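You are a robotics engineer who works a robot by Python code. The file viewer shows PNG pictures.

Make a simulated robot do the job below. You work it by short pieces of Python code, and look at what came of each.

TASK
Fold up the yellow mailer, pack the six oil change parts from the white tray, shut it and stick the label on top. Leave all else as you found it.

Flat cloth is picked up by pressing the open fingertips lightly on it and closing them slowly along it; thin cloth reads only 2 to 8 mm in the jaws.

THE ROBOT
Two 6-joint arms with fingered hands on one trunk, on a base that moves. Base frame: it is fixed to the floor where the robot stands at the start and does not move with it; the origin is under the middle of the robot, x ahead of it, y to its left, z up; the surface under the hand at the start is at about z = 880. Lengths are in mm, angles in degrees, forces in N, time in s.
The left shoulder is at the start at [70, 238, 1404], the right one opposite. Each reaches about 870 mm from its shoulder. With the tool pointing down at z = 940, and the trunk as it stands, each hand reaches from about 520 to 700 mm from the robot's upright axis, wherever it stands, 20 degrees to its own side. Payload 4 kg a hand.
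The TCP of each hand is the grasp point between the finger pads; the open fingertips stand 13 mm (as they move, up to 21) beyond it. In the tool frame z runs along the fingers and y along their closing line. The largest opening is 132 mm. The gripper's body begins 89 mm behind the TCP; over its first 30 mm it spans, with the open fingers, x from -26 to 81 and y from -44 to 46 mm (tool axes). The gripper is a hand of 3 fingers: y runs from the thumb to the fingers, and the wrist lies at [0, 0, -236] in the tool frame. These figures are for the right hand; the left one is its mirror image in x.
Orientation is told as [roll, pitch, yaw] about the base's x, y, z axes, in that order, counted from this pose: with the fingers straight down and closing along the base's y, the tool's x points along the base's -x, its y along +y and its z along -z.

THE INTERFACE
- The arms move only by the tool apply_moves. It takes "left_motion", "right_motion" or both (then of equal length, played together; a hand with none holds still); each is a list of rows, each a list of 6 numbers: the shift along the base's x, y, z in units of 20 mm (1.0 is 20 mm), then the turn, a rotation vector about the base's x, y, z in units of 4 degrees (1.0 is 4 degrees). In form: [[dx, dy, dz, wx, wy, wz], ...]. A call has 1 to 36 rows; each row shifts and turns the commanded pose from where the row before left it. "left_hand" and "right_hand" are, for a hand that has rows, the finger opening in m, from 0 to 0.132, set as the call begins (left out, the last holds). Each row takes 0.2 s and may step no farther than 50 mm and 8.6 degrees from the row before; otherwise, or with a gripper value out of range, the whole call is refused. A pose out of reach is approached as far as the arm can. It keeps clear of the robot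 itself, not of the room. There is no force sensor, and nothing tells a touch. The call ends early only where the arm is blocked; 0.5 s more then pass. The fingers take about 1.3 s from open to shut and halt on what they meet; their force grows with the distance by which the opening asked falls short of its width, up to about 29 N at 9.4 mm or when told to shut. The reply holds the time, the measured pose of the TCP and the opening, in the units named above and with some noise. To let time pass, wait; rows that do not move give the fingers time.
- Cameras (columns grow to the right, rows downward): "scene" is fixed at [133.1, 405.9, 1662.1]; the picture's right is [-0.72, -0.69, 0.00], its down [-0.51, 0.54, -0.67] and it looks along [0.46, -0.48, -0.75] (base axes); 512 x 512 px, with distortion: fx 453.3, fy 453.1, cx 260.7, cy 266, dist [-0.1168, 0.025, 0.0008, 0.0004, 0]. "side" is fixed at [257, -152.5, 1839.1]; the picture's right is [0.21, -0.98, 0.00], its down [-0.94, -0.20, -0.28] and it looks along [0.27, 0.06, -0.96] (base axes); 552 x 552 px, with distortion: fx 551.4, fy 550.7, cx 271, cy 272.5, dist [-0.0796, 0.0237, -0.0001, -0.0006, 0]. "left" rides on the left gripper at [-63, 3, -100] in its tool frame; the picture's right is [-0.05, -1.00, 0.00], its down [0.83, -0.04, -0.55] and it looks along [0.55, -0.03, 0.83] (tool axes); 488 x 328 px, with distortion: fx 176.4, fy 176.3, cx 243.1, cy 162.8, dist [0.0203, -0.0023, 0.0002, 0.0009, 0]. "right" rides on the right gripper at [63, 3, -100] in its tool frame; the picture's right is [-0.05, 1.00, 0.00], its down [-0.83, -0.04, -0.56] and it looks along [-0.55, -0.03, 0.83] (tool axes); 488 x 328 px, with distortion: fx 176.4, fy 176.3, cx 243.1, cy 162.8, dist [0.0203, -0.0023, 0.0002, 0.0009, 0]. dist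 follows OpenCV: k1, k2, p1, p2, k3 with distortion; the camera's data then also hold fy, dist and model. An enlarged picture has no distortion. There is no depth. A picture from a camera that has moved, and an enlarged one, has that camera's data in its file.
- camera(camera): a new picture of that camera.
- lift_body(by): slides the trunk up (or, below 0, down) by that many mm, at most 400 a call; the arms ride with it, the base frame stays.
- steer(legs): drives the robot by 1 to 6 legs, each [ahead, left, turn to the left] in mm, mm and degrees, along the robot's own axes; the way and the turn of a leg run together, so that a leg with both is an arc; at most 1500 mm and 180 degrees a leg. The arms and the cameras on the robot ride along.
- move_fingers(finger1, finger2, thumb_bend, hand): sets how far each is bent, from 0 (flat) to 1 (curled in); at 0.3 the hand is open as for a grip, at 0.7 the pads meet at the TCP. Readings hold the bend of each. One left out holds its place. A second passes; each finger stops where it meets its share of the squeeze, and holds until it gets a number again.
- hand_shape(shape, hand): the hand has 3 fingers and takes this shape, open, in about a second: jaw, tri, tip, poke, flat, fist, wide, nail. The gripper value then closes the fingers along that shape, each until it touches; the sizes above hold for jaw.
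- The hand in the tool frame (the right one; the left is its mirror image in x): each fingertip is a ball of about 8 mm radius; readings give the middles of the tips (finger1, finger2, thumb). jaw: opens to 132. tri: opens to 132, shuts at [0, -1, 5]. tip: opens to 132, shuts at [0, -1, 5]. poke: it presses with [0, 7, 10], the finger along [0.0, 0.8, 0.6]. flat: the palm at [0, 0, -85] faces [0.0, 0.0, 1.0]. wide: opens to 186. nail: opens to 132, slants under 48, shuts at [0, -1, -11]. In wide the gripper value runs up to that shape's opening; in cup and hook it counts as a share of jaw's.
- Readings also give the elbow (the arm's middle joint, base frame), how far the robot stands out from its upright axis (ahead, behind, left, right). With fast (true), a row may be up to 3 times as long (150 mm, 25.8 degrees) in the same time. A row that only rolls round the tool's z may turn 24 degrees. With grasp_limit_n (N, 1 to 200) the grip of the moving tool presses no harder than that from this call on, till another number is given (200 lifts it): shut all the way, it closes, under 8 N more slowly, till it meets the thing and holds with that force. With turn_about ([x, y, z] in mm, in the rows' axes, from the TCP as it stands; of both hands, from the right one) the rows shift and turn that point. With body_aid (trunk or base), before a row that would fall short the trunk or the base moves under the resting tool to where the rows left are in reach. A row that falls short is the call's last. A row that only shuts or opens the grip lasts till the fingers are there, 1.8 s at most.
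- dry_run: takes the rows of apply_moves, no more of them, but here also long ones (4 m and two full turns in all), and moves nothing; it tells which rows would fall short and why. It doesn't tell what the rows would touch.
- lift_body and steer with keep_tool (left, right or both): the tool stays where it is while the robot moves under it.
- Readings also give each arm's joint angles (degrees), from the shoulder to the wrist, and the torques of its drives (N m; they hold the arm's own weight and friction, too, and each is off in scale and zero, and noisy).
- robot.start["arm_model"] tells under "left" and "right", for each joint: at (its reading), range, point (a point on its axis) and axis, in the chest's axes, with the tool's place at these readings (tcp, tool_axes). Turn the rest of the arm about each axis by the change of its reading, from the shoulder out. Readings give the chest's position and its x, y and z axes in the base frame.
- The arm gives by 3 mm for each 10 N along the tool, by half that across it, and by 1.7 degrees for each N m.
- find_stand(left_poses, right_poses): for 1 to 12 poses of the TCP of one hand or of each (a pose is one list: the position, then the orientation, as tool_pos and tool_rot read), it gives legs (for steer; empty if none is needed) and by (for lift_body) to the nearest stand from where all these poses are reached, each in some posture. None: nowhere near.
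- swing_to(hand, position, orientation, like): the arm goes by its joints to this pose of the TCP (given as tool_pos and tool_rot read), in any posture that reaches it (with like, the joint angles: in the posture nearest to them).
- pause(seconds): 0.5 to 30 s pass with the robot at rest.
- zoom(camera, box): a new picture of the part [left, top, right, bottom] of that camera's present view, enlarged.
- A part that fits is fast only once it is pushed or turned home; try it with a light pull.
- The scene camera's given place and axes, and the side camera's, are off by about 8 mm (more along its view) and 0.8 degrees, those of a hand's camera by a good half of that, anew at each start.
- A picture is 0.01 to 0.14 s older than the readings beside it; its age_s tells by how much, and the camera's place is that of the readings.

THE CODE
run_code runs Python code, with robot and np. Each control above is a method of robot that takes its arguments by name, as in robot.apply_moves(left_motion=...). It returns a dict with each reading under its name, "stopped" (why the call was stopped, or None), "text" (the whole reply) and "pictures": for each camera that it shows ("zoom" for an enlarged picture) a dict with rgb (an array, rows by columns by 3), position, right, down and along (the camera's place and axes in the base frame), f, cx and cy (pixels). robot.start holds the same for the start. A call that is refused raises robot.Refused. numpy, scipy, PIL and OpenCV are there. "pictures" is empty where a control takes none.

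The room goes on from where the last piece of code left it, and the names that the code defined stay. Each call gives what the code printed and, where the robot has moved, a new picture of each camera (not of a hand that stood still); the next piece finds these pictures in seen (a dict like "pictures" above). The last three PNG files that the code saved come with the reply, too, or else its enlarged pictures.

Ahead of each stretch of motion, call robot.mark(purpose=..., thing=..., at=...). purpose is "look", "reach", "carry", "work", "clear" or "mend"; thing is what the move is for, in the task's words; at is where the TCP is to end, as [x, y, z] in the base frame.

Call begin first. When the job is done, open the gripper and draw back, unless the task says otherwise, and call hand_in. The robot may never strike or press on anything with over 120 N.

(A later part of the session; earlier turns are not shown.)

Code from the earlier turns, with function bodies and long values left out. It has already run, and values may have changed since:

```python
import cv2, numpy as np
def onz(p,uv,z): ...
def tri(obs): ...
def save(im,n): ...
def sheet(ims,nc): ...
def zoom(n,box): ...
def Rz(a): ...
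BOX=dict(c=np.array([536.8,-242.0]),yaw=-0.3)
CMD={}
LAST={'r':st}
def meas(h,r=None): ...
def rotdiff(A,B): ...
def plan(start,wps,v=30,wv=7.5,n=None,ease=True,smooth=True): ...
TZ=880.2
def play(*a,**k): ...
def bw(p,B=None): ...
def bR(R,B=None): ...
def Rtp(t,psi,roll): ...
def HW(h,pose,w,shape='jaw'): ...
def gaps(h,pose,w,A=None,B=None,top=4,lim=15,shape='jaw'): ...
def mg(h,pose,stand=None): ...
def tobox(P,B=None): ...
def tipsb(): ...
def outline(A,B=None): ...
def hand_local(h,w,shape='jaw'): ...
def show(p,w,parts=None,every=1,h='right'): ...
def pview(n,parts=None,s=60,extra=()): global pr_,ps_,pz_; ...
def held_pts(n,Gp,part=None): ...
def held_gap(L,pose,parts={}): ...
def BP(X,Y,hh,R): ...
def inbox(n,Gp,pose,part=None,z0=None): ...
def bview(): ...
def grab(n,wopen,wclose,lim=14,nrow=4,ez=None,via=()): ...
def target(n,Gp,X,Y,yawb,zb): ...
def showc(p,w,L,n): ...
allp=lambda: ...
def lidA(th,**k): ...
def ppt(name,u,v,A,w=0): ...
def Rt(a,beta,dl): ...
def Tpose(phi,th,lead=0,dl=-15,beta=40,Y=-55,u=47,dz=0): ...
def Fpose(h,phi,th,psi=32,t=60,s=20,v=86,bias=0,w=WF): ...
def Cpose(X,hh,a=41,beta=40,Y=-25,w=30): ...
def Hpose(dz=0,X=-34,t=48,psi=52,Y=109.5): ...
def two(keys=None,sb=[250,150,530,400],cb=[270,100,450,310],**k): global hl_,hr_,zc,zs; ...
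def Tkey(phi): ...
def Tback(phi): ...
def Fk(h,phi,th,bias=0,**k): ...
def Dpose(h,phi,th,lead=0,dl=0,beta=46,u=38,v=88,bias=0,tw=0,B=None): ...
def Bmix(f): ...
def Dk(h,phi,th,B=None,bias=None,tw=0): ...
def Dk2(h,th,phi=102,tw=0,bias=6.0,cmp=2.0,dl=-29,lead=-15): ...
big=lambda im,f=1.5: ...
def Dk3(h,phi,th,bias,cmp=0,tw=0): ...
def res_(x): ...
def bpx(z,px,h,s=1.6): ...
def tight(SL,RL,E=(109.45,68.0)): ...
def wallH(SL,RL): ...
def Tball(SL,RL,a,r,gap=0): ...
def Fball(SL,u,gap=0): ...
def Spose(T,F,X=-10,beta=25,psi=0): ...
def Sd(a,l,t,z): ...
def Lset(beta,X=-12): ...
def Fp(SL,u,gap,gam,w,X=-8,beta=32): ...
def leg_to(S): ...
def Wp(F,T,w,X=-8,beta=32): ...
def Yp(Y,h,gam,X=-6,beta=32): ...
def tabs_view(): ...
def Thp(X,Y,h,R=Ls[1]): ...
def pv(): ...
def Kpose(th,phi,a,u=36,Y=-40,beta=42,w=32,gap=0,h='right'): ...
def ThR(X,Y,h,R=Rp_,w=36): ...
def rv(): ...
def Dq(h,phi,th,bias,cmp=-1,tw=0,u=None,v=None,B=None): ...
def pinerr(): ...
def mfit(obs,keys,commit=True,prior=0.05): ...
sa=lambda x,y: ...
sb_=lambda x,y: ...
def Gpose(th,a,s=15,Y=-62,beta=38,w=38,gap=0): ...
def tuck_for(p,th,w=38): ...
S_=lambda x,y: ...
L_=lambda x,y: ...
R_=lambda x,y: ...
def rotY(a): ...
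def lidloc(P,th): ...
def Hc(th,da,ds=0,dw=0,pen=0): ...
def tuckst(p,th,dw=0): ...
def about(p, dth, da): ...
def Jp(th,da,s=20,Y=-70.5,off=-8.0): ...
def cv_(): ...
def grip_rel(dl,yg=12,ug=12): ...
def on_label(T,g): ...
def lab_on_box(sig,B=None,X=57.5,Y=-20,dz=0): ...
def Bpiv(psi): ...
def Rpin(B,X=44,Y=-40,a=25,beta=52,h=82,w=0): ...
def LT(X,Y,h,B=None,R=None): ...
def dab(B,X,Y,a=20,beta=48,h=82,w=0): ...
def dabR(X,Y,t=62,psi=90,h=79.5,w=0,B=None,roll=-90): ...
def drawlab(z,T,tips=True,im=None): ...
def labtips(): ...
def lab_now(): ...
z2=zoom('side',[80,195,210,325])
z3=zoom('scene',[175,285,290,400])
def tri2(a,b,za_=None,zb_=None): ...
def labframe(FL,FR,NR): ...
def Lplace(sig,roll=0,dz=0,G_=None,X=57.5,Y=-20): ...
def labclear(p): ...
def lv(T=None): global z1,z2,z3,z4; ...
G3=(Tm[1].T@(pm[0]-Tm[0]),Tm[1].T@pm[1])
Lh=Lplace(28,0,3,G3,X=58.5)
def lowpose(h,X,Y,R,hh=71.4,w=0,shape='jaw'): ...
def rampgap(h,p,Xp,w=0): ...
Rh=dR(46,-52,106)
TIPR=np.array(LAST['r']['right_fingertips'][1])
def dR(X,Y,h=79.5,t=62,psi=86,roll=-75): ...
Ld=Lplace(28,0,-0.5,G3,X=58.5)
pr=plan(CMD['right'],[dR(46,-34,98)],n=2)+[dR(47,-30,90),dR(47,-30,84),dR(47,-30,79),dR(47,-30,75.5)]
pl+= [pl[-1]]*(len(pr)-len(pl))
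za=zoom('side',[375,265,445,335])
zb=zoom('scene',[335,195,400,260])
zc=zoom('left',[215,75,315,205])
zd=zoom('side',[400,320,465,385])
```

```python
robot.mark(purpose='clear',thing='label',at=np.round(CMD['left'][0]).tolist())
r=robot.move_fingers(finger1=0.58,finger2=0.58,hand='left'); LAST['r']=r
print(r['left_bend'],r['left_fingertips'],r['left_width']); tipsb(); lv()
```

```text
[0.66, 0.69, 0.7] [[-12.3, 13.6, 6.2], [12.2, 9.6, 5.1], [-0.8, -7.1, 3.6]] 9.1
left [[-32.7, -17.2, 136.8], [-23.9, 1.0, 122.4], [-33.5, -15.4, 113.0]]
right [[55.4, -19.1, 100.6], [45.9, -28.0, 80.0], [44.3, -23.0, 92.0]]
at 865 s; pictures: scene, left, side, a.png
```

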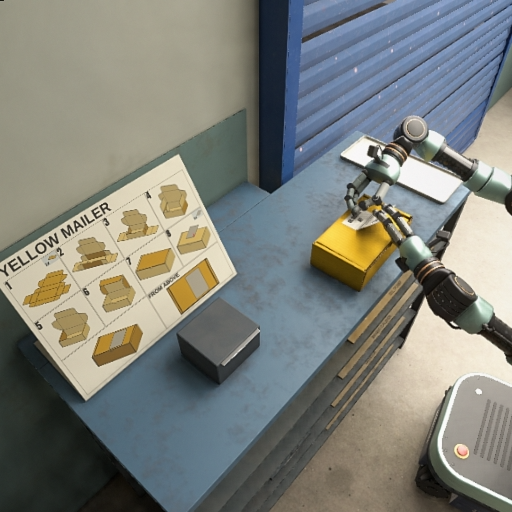

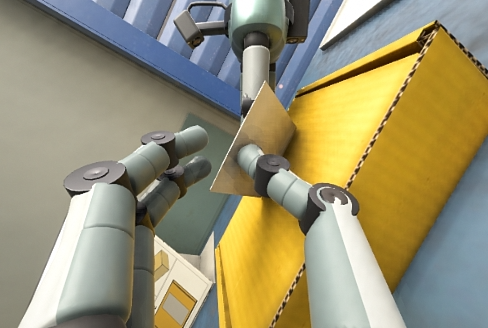

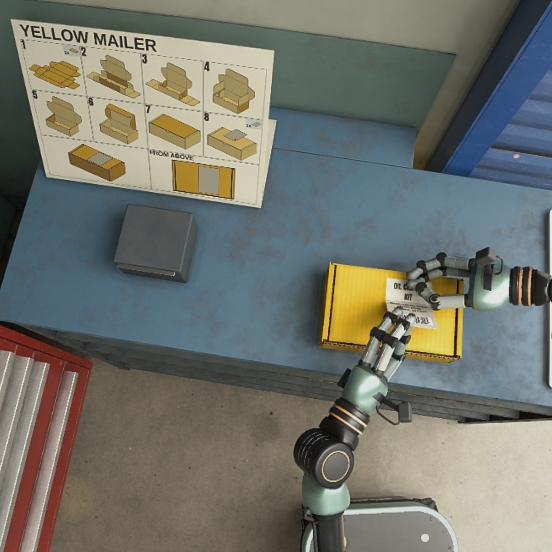

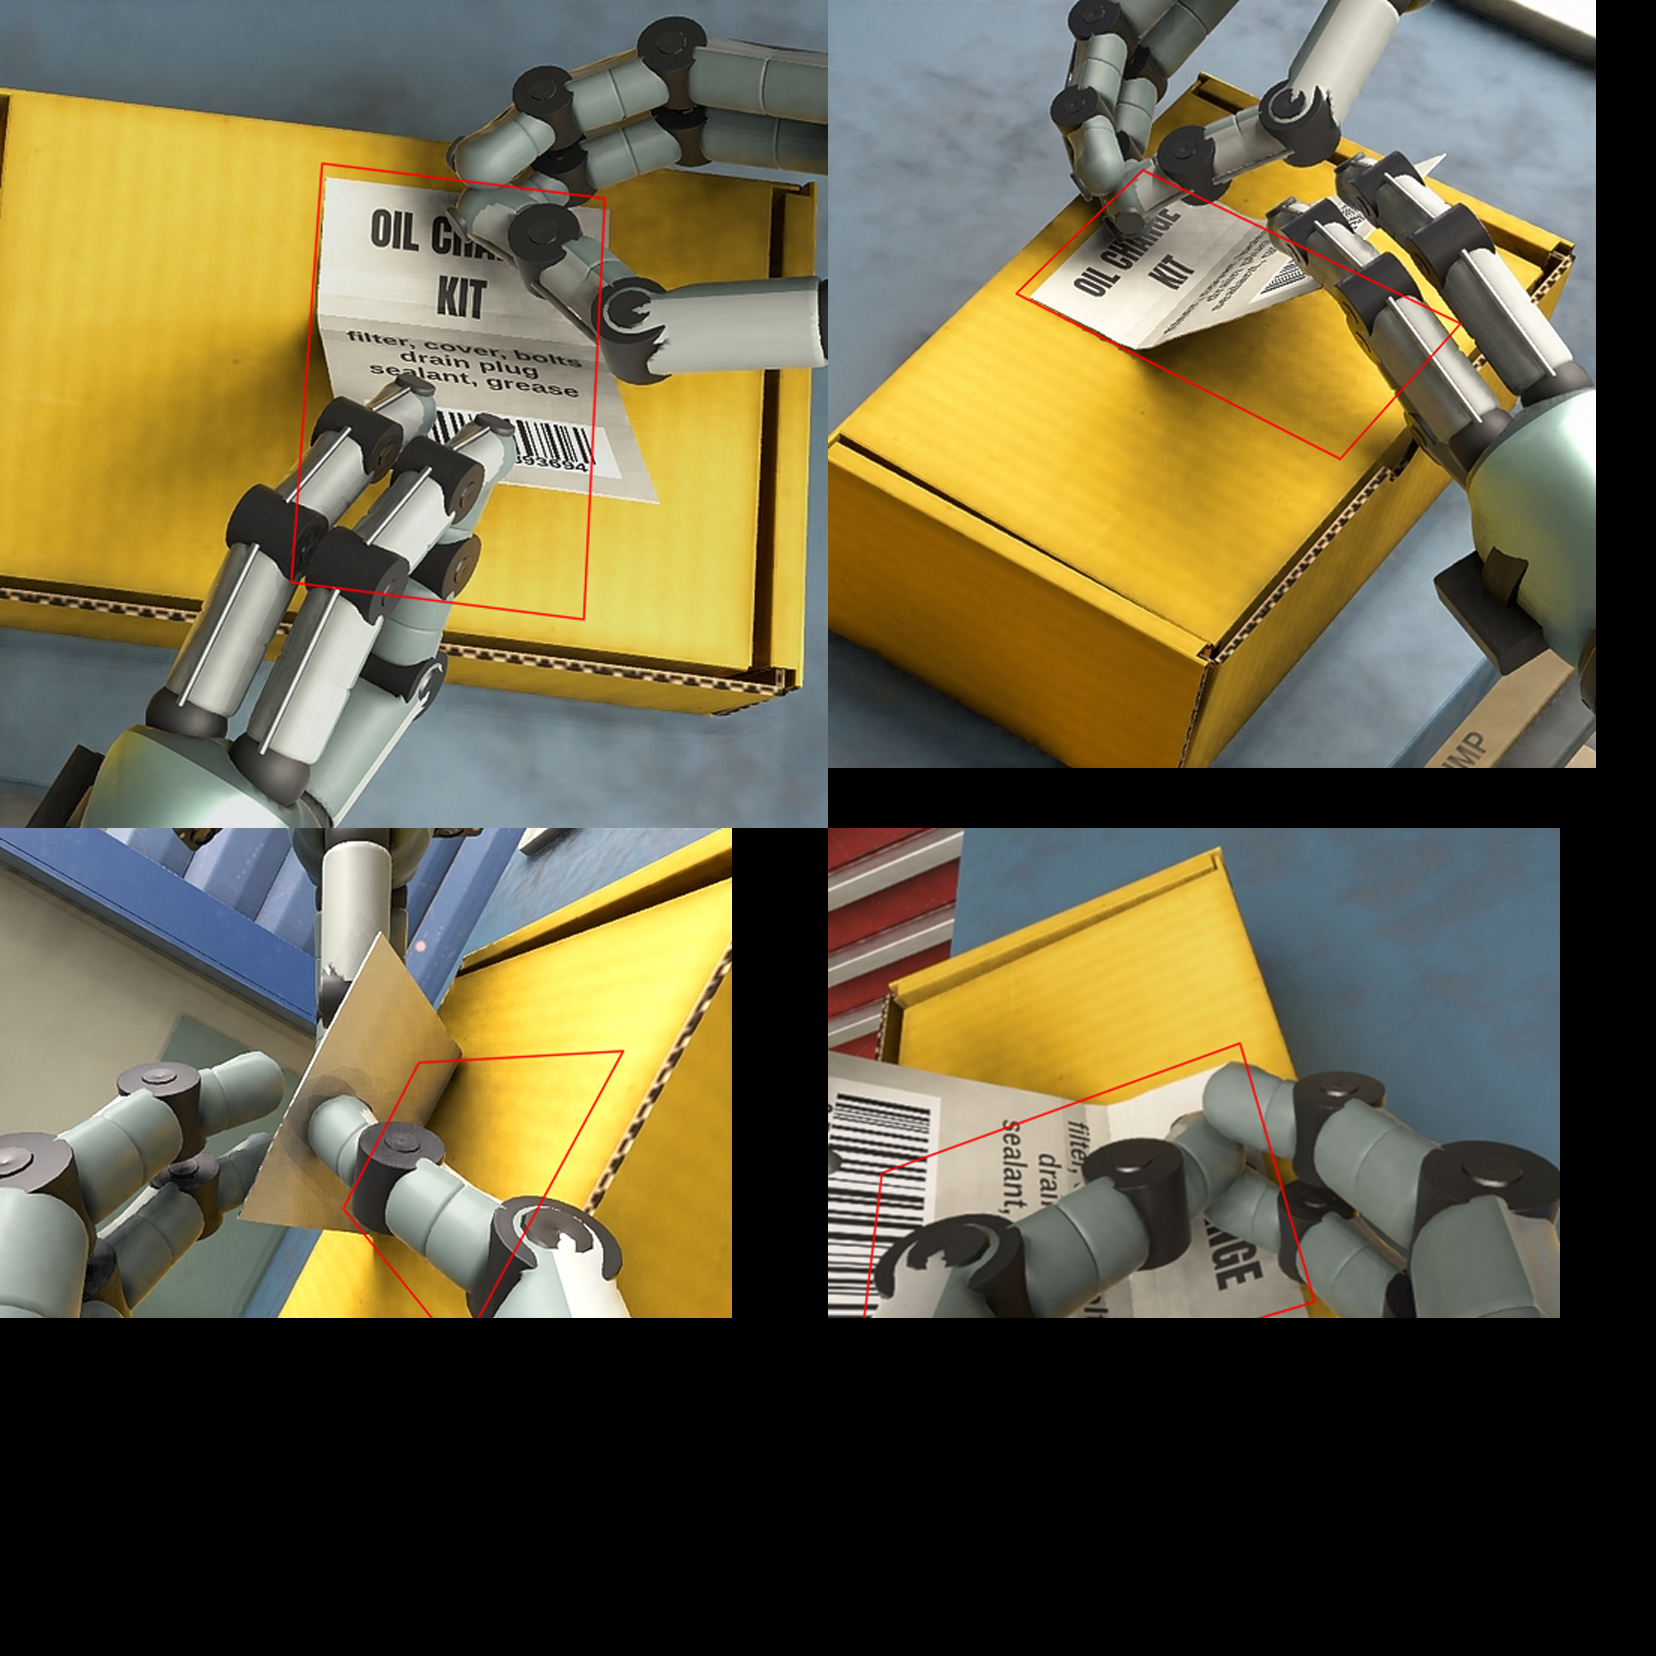

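```python
r=robot.move_fingers.__doc__
print(np.round(Rz(-BOX['yaw'])@CMD['left'][1],2))
def second(h,p,w=0,shape='jaw',ref=71.4):
    Pp,r_,N=HW(h,p,w,shape); hh=Pp[:,2]-r_-TZ-ref; d={}
    for n_ in set(N): d[str(n_)]=round(float(hh[N==n_].min()),1)
    return sorted(d.items(),key=lambda x:x[1])[:3]
print('R')
for t,psi,roll in ((62,86,-75),(62,86,-90),(68,86,-90),(62,75,-90),(68,75,-90),(68,70,-85),(62,70,-85),(62,60,-85),(68,60,-90),(55,70,-80)):
    ms=[(mg('right',dR(X,Y,76,t,psi,roll)) or (None,))[0] for X,Y in ((45,-47),(-50,-47),(-50,4),(45,4))]
    print(t,psi,roll,ms,second('right',dR(0,0,79.5,t,psi,roll)))
print('L')
out=[]
for t in (40,50,58,66,74):
  for psi in (-15,-30,-45,-60,-75):
    for roll in range(-180,180,15):
        R=bR(Rtp(t,psi,roll)); a=np.linalg.norm(rotdiff(R,CMD['left'][1]))
        if a>95: continue
        p,n=lowpose('left',-25,62,R,shape='wide')
        m=mg('left',p)
        if m and m[0]>5: out.append((int(a),m[0],t,psi,roll,second('left',p,0,'wide')[:2]))
out.sort()
for o in out[:25]: print(o)
```

```text
[[ 0.42  0.16  0.89]
 [ 0.8   0.4  -0.45]
 [-0.43  0.9   0.04]]
R
62 86 -75 [16, -2, -20, 10] [('f2tip', -1.3), ('f2', 1.3), ('thtip', 12.8)]
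62 86 -90 [16, -3, -21, 10] [('f2tip', -0.2), ('f2', 6.3), ('thtip', 10.4)]
68 86 -90 [17, 0, -17, 12] [('f2tip', -0.2), ('f2', 4.7), ('thtip', 10.9)]
62 75 -90 [10, -20, -40, -3] [('f2tip', -0.2), ('f2', 6.3), ('thtip', 10.4)]
68 75 -90 [12, -15, -36, -1] [('f2tip', -0.2), ('f2', 4.7), ('thtip', 10.9)]
68 70 -85 [5, -24, -46, -8] [('f2tip', -0.6), ('f2', 2.9), ('thtip', 11.9)]
62 70 -85 [3, -29, -50, -10] [('f2tip', -0.6), ('f2', 4.7), ('thtip', 11.3)]
62 60 -85 [-11, -51, -74, -27] [('f2tip', -0.6), ('f2', 4.7), ('thtip', 11.3)]
68 60 -90 [-10, -45, -70, -26] [('f2tip', -0.2), ('f2', 4.7), ('thtip', 10.9)]
55 70 -80 [1, -33, -53, -11] [('f2tip', -0.9), ('f2', 5.0), ('thtip', 11.2)]
L
(19, 28, 74, -30, 150, [('th', -0.0), ('thtip', 5.3)])
(21, 27, 74, -30, 165, [('th', -0.0), ('thtip', 6.7)])
(22, 16, 74, -15, 150, [('th', -0.0), ('thtip', 5.3)])
(23, 11, 74, -15, 165, [('th', -0.0), ('thtip', 6.7)])
(25, 32, 74, -45, 150, [('th', -0.0), ('thtip', 5.3)])
(26, 30, 66, -30, 150, [('th', 0.0), ('thtip', 3.7)])
(26, 33, 74, -30, 135, [('th', 0.0), ('thtip', 3.9)])
(28, 29, 66, -30, 165, [('th', 0.0), ('thtip', 4.3)])
(28, 31, 74, -45, 165, [('th', -0.0), ('thtip', 6.7)])
(29, 13, 66, -15, 165, [('th', 0.0), ('thtip', 4.3)])
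(29, 17, 66, -15, 150, [('th', 0.0), ('thtip', 3.7)])
(30, 24, 74, -15, 135, [('th', 0.0), ('thtip', 3.9)])
(30, 37, 74, -45, 135, [('th', 0.0), ('thtip', 3.9)])
(31, 25, 74, -30, -180, [('th', -0.0), ('thtip', 7.1)])
(31, 35, 66, -45, 150, [('th', 0.0), ('thtip', 3.7)])
(32, 6, 74, -15, -180, [('th', -0.0), ('thtip', 7.1)])
(32, 31, 66, -30, 135, [('th', 0.0), ('thtip', 2.9)])
(34, 28, 58, -30, 150, [('th', 0.0), ('thtip', 2.7)])
(34, 34, 66, -45, 165, [('th', 0.0), ('thtip', 4.3)])
(35, 21, 66, -15, 135, [('th', 0.0), ('thtip', 2.9)])
(35, 35, 66, -45, 135, [('th', 0.0), ('thtip', 2.9)])
(36, 9, 66, -15, -180, [('th', 0.0), ('thtip', 4.4)])
(36, 11, 58, -15, 165, [('th', 0.0), ('thtip', 3.2)])
(36, 15, 58, -15, 150, [('th', 0.0), ('thtip', 2.7)])
(36, 27, 58, -30, 165, [('th', 0.0), ('thtip', 3.2)])
at 865 s; pictures: none, as the robot has not moved
```

```python
for t,psi,roll in ((62,95,-85),(62,105,-85),(62,115,-85),(68,95,-88),(68,105,-88),(68,115,-88),(55,105,-85),(55,115,-85),(68,125,-88)):
    ms=[(mg('right',dR(X,Y,76,t,psi,roll)) or (None,))[0] for X,Y in ((45,-47),(-50,-47),(-50,4),(45,4))]
    print(t,psi,roll,ms,second('right',dR(0,0,79.5,t,psi,roll)))
out=[]
for t in (42,50,58,66):
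  for psi in (-30,-45,-60,-75):
    for roll in range(90,181,15):
        R=bR(Rtp(t,psi,roll)); a=np.linalg.norm(rotdiff(R,CMD['left'][1]))
        p,n=lowpose('left',-25,62,R,shape='wide')
        m=mg('left',p)
        if m and m[0]>5 and 'tip' in n: out.append((int(a),m[0],t,psi,roll,second('left',p,0,'wide')[:2]))
out.sort()
for o in out[:14]: print(o)
```

```text
62 95 -85 [17, 6, -9, 12] [('f2tip', -0.6), ('f2', 4.7), ('thtip', 11.3)]
62 105 -85 [4, 11, 1, -2] [('f2tip', -0.6), ('f2', 4.7), ('thtip', 11.3)]
62 115 -85 [-13, 6, 9, -20] [('f2tip', -0.6), ('f2', 4.7), ('thtip', 11.3)]
68 95 -88 [18, 9, -5, 13] [('f2tip', -0.4), ('f2', 4.0), ('thtip', 11.3)]
68 105 -88 [2, 14, 4, -4] [('f2tip', -0.4), ('f2', 4.0), ('thtip', 11.3)]
68 115 -88 [-16, 8, 11, -22] [('f2tip', -0.4), ('f2', 4.0), ('thtip', 11.3)]
55 105 -85 [6, 7, -2, 0] [('f2tip', -0.5), ('f2', 6.6), ('thtip', 10.5)]
55 115 -85 [-9, 4, 4, -17] [('f2tip', -0.5), ('f2', 6.6), ('thtip', 10.5)]
68 125 -88 [-34, 4, 2, -41] [('f2tip', -0.4), ('f2', 4.0), ('thtip', 11.3)]
(46, 25, 50, -30, 135, [('thtip', -0.0), ('th', 0.3)])
(47, 23, 50, -45, 135, [('thtip', -0.0), ('th', 0.3)])
(47, 27, 58, -30, 120, [('f2tip', -0.0), ('thtip', 1.6)])
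(48, 31, 58, -45, 120, [('f2tip', -0.0), ('thtip', 1.6)])
(50, 15, 42, -30, 150, [('thtip', -0.0), ('th', 1.4)])
(51, 15, 42, -30, 165, [('thtip', -0.0), ('th', 0.3)])
(52, 13, 42, -45, 150, [('thtip', -0.0), ('th', 1.4)])
(52, 17, 50, -60, 135, [('thtip', -0.0), ('th', 0.3)])
(52, 23, 58, -60, 120, [('f2tip', -0.0), ('thtip', 1.6)])
(53, 14, 42, -45, 135, [('thtip', -0.0), ('f2tip', 2.4)])
(53, 16, 42, -30, 135, [('thtip', -0.0), ('f2tip', 2.4)])
(53, 21, 50, -45, 120, [('f2tip', -0.0), ('thtip', 1.4)])
(53, 24, 50, -30, 120, [('f2tip', -0.0), ('thtip', 1.4)])
(55, 13, 42, -45, 165, [('thtip', -0.0), ('th', 0.3)])
at 865 s; pictures: none, as the robot has not moved
```

```python
p0=CMD['left']; ex=Rz(BOX['yaw'])@[1,0,0]; ey=Rz(BOX['yaw'])@[0,1,0]
pl=[(p0[0]-ex*d+ey*s+np.array([0,0,z]),p0[1]) for d,s,z in ((6,0,0),(15,1,0),(25,3,0),(35,8,1),(42,16,3))]
print([mg('left',p)[0] for p in pl],[gaps('left',p,0,shape='wide')[:1] for p in pl])
robot.mark(purpose='clear',thing='label',at=np.round(pl[-1][0]).tolist())
r=play(pl,None); lv(); tipsb(); print(r['left_bend'])
```

```text
[6, 7, 9, 13, 20] [[(9.5, 'F', 'th', 88, 6)], [(11.7, 'F', 'th', 91, 8)], [(14.5, 'F', 'th', 93, 8)], [], []]
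t 867.9 stopped None stand [-100.  -538.6   14.3 -198.2]
left [ 416.2 -310.4 1002. ] w 21.8 q [ -6  -1 122  62 -42 -28]  err [-0.34 -1.57  0.56] rot [-0.49  0.08 -0.18]
right [ 542.8 -334.1  972.4] w 0.0 q [ 45  -9  64  51 -85  40]  err [1.   1.25 2.97] rot [-0.04 -0.01  0.28]
left [[-72.1, 6.5, 151.9], [-60.7, 25.1, 141.7], [-75.2, 2.6, 115.6]]
right [[56.3, -19.7, 100.1], [46.7, -28.7, 79.5], [45.7, -24.1, 91.2]]
[0.58, 0.58, 0.7]
at 870 s; pictures: scene, left, side, a.png
```

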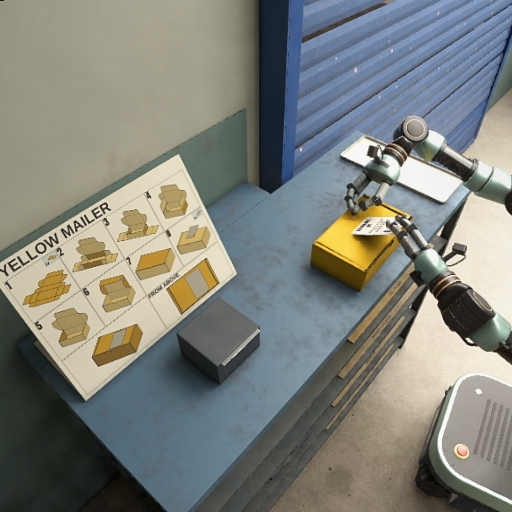

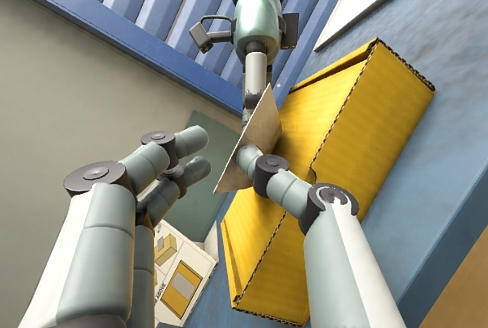

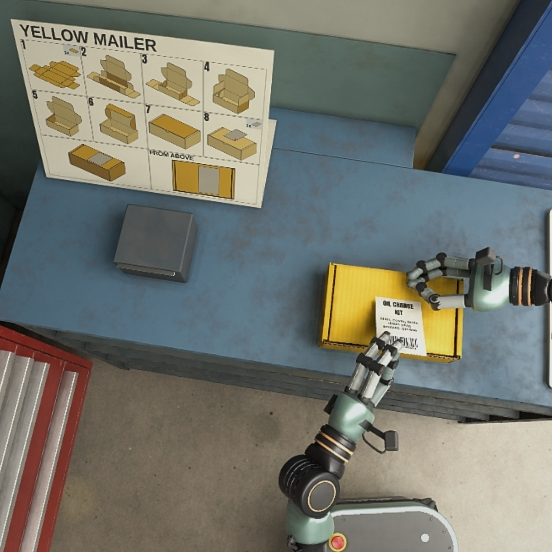

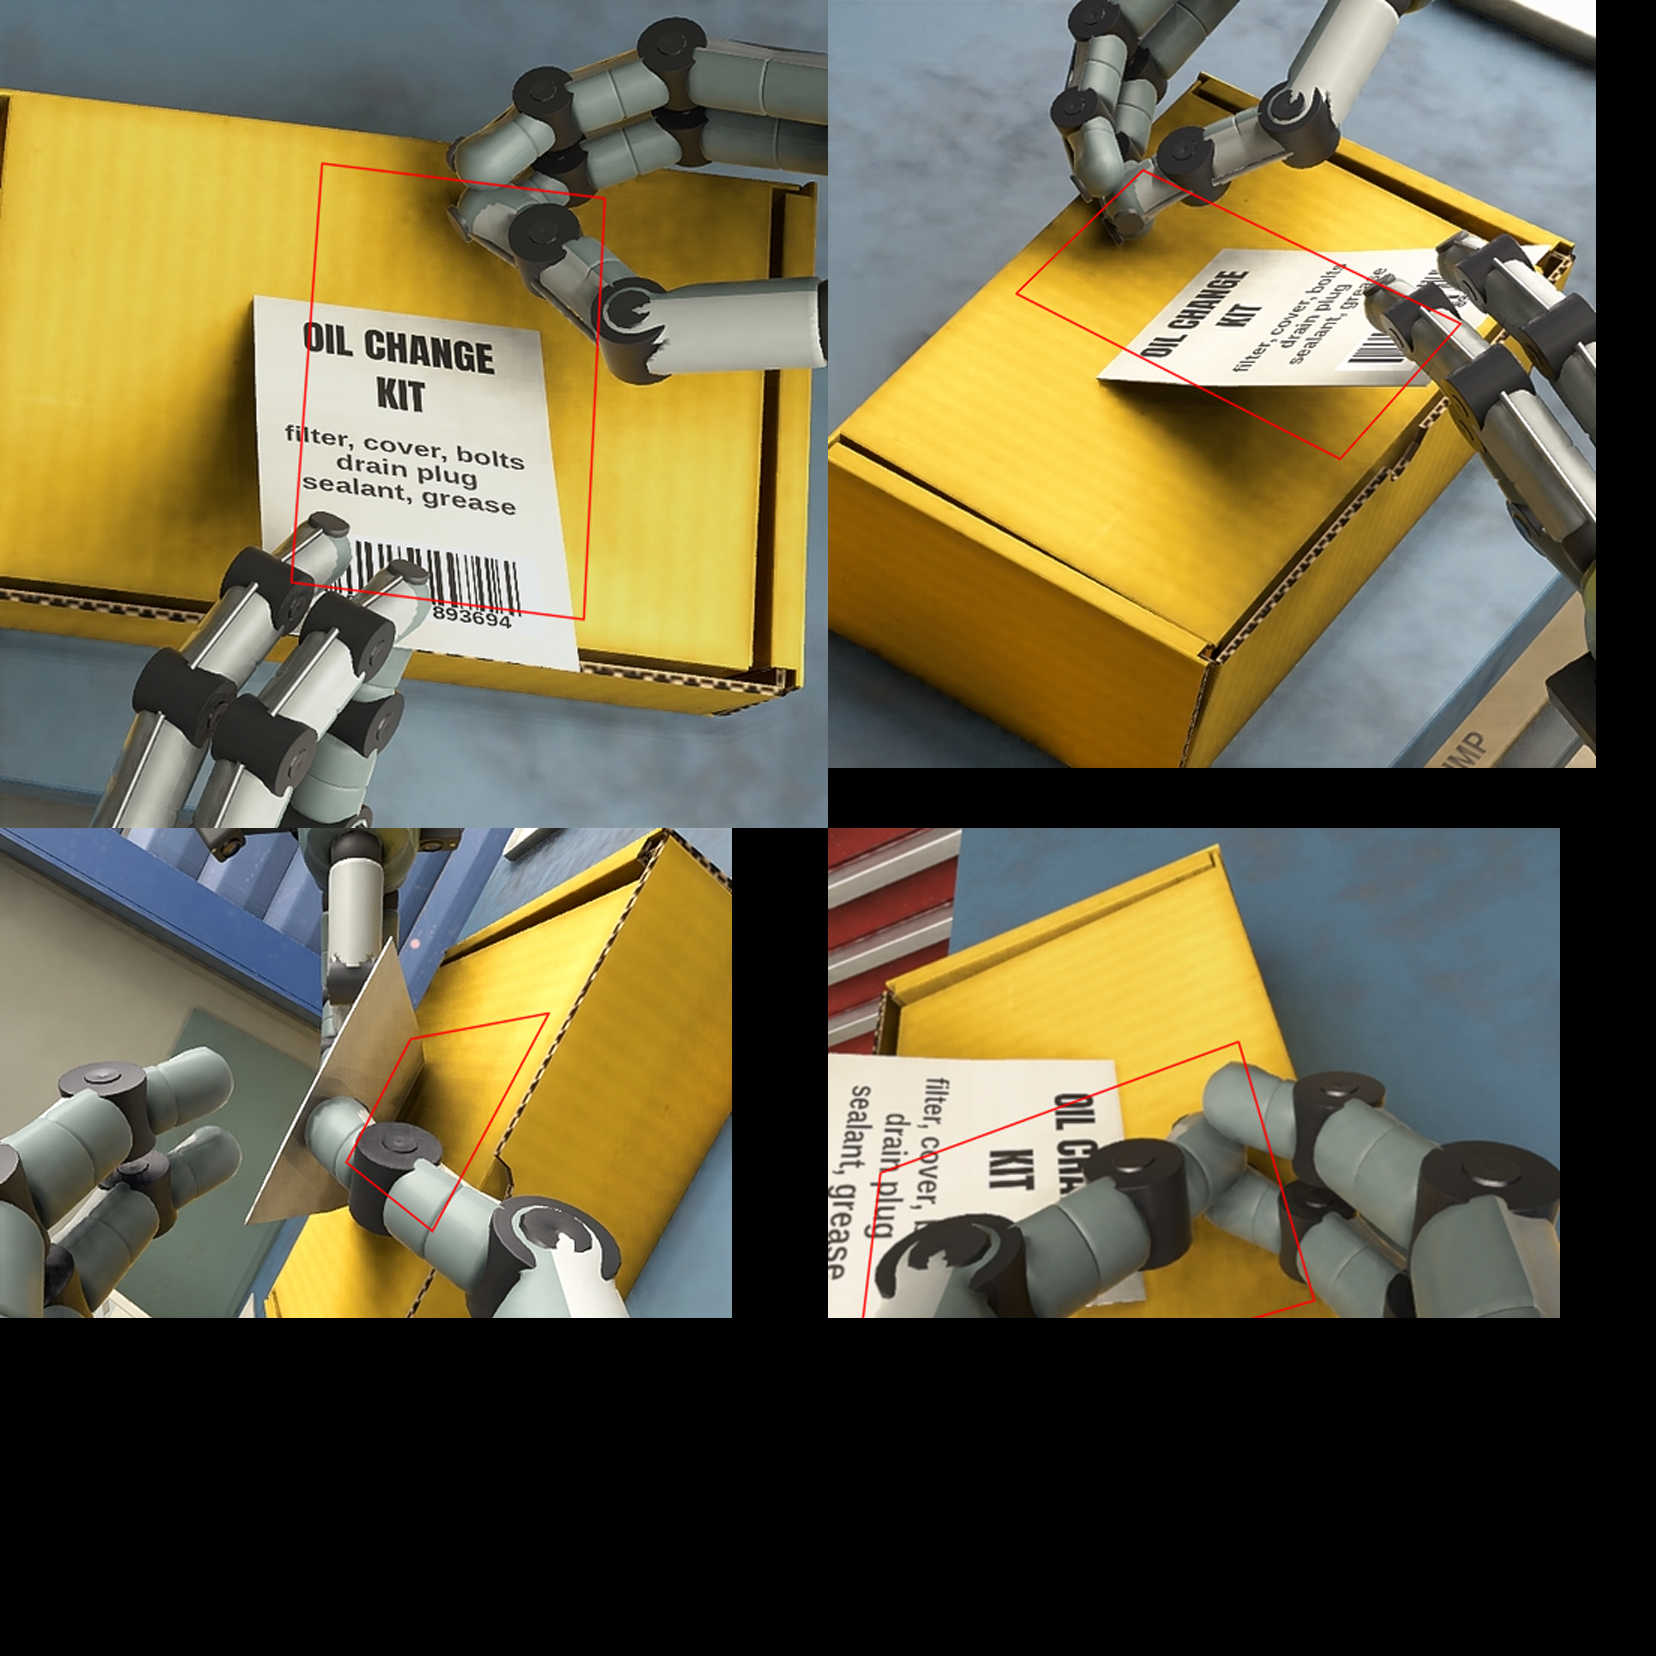

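```python
obs={'FL':((254,296),(269,379)),'FR':((539,331),(395,249)),'NR':((579,670),(723,246))}
P={}
for k,(a,b) in obs.items():
    X,res=tri([(z2,np.array(a)/1.5),(z3,np.array(b)/1.5)]); P[k]=X; print(k,np.round(tobox(X),1),np.round(res,1))
print(np.linalg.norm(P['FL']-P['FR']),np.linalg.norm(P['FR']-P['NR']))
Tm=labframe(P['FL'],P['FR'],P['NR']); pm=meas('left'); th=pm[0]+pm[1]@np.array(LAST['r']['left_fingertips'][2]); print('thumb in label',np.round(Tm[1].T@(th-Tm[0]),1))
pr_=meas('right'); Pp,r_,N=HW('right',pr_,0)
for x,rr,n in zip(Pp,r_,N):
    if n.startswith('f2') and x[2]-rr-TZ<82: print(n,np.round(tobox(x),1),rr,round(x[2]-rr-TZ,1))
za=zoom('scene',[338,190,378,230]); zb=zoom('right',[215,115,315,200]); zc=zoom('left',[205,75,305,205]); zd=zoom('side',[395,250,455,310])
save(sheet([cv2.resize(z['rgb'],None,fx=1.5,fy=1.5,interpolation=cv2.INTER_CUBIC) for z in (za,zb,zc,zd)],2),'a.png')
print(LAST['r']['right_joint torques'])
```

```text
FL [18.7 32.8 69.5] [0.3 0.3]
FR [ 18.8 -43.1  69.8] [0.2 0.2]
NR [-79.2 -42.8 127.3] [0.3 0.3]
75.926358860582 113.64646182598652
thumb in label [-47.3   7.6  -7.8]
f2 [ 73.  -69.4  91.2] 10.3 80.9
f2 [ 71.3 -62.3  88.1] 10.3 77.8
f2 [ 69.7 -55.3  85.1] 10.3 74.8
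f2 [ 68.1 -48.3  82. ] 10.3 71.7
f2 [ 68.1 -48.3  82. ] 8.7 73.3
f2tip [ 63.  -42.1  80.6] 8.7 71.9
f2tip [ 57.9 -36.   79.2] 8.7 70.5
f2tip [ 52.8 -29.9  77.8] 8.7 69.1
[18.51, -2.2, 0.75, 3.58, -0.08, 0.09, 0.16]
at 874 s; pictures: a.png
```

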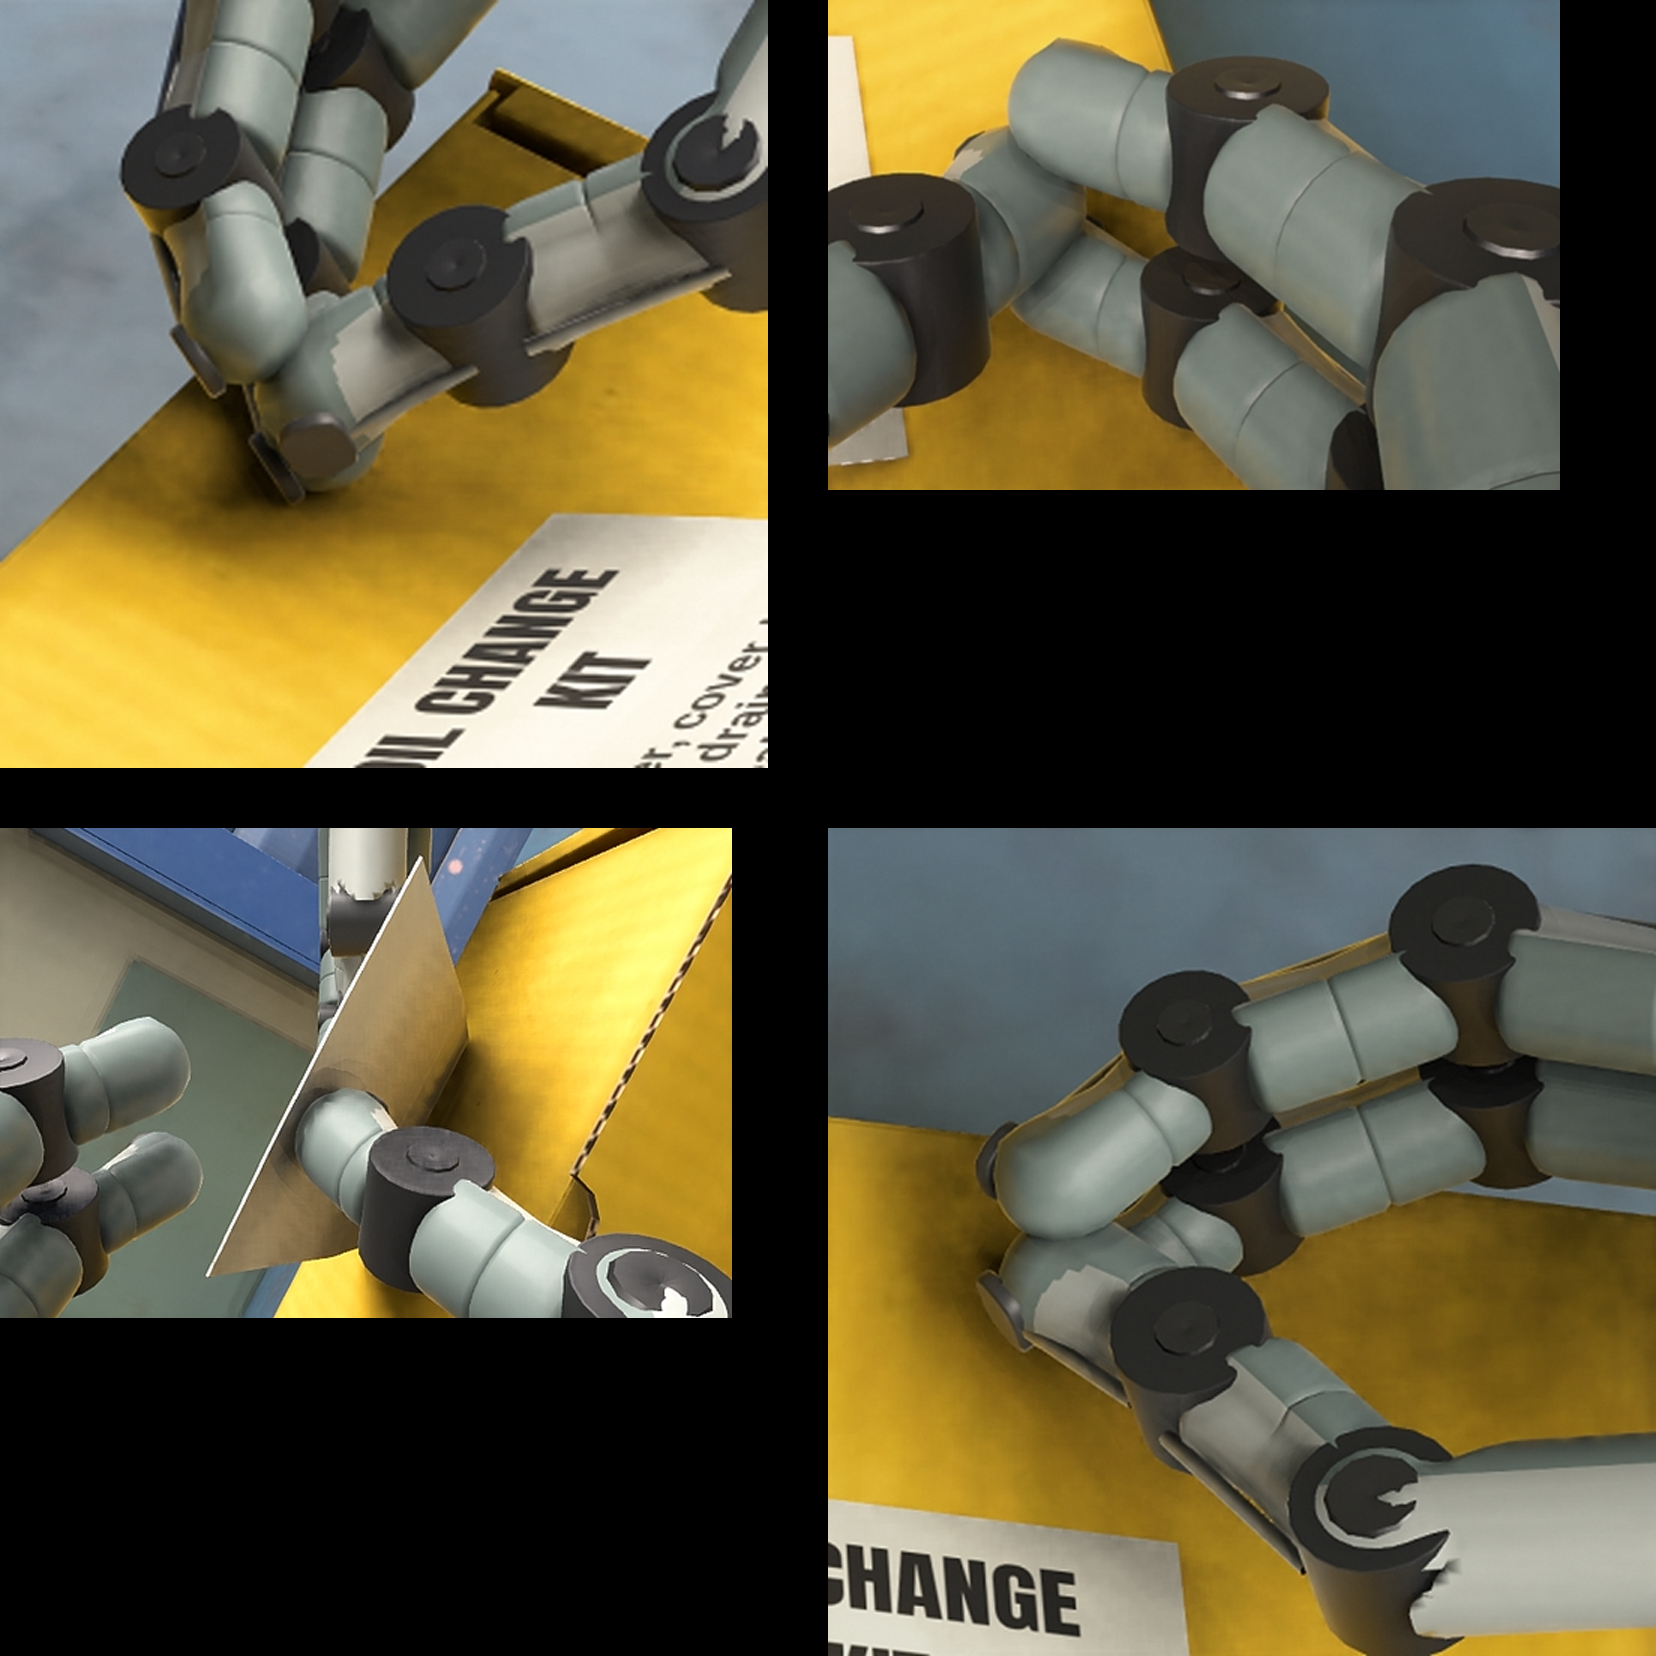

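```python
for t,psi,roll in ((52,95,-92),(52,100,-92),(52,105,-92),(48,100,-92),(56,98,-95),(58,98,-98)):
    p=dR(37,-20,78,t,psi,roll); print(t,psi,roll,mg('right',dR(37,-20,72,t,psi,roll)),second('right',p,ref=70))
PIN=(55,98,-94)
pr=[(CMD['right'][0]+[0,0,10],CMD['right'][1])]; pr+=plan(pr[0],[dR(40,-22,104,*PIN)],n=4)
Lb=(Ld[0]-1*ex+1.0*ey,Ld[1]); p0=CMD['left']
pl=[p0]+plan(p0,[Lb],n=6)
pr+=[pr[-1]]*(len(pl)-len(pr))
print([gaps('left',p,0,shape='wide')[:1] for p in pl[-2:]])
robot.mark(purpose='mend',thing='label',at=np.round(Lb[0]).tolist())
r=play(pl,pr); lv(); tipsb(); print(r['right_joint torques'])
```

```text
52 95 -92 (11, [53, -11, 55, 44, -92, 19]) [('f2tip', -0.1), ('thtip', 8.8), ('f2', 9.4)]
52 100 -92 (12, [57, -11, 46, 46, -93, 13]) [('f2tip', -0.1), ('thtip', 8.8), ('f2', 9.4)]
52 105 -92 (7, [63, -10, 36, 47, -94, 7]) [('f2tip', -0.1), ('thtip', 8.8), ('f2', 9.4)]
48 100 -92 (11, [58, -12, 46, 41, -95, 15]) [('f2tip', -0.2), ('thtip', 8.3), ('f2', 10.3)]
56 98 -95 (13, [54, -10, 50, 49, -92, 11]) [('f2tip', 0.1), ('thtip', 8.7), ('f2', 9.4)]
58 98 -98 (13, [54, -9, 50, 52, -91, 8]) [('f2tip', 0.3), ('thtip', 8.3), ('f2', 9.9)]
[[(10.0, 'lid', 'th', 135, -4)], [(8.4, 'F', 'th', 84, 0)]]
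Traceback (most recent call last):
  File "code490", line 10, in <module>
    r=play(pl,pr); lv(); tipsb(); print(r['right_joint torques'])
  File "code36", line 7, in play
    with contextlib.redirect_stdout(b): r=_p2(*a,**k)
                                          ~~~^^^^^^^^
  File "code34", line 14, in play
    r=_play(left,right,lw,rw,False,quiet,**kw)
  File "code18", line 138, in play
    r=robot.apply_moves(**a,**kw)
Refused: row 3 steps farther than a row can; nothing moved
at 875 s; pictures: scene, side
```

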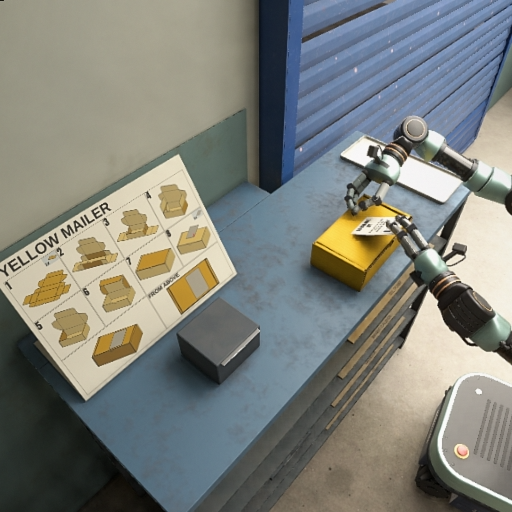

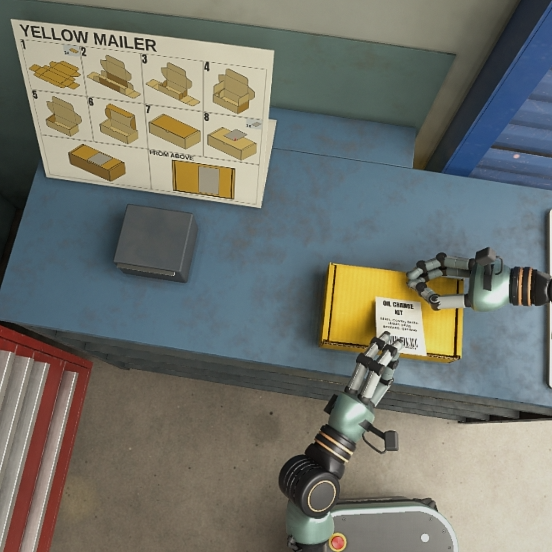

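```python
print([np.round(CMD[h][0]-meas(h)[0],1) for h in ('left','right')])
pr=[(CMD['right'][0]+[0,0,10],CMD['right'][1])]; pr+=plan(pr[0],[dR(40,-22,104,*PIN)],n=5,ease=False)
p0=CMD['left']; pl=[p0]+plan(p0,[Lb],n=6)
pr+=[pr[-1]]*(len(pl)-len(pr))
robot.mark(purpose='mend',thing='label',at=np.round(Lb[0]).tolist())
r=play(pl,pr); lv(); tipsb(); print(r['right_joint torques'])
```

```text
[array([ 0.3,  1.6, -0.6]), array([-1. , -1.3, -3. ])]
t 878.4 stopped None stand [-100.  -538.6   14.3 -198.7]
left [ 457.2 -321.4  998.4] w 21.8 q [  0  -7 114  59 -43 -31]  err [-1.47 -1.12 -0.04] rot [-0.56 -0.08  0.  ]
right [ 530.2 -326.   998. ] w 0.0 q [ 56 -10  53  48 -95  16]  err [0.68 1.87 1.04] rot [ 0.06 -0.17  0.  ]
left [[-32.3, -7.9, 148.3], [-20.9, 10.7, 138.2], [-35.2, -11.9, 112.0]]
right [[38.5, -7.6, 126.4], [40.9, -20.7, 104.5], [33.3, -16.0, 115.7]]
[21.85, -3.06, 0.86, 6.06, 0.39, 0.5, 0.23]
at 881 s; pictures: scene, right, left, side, a.png
```

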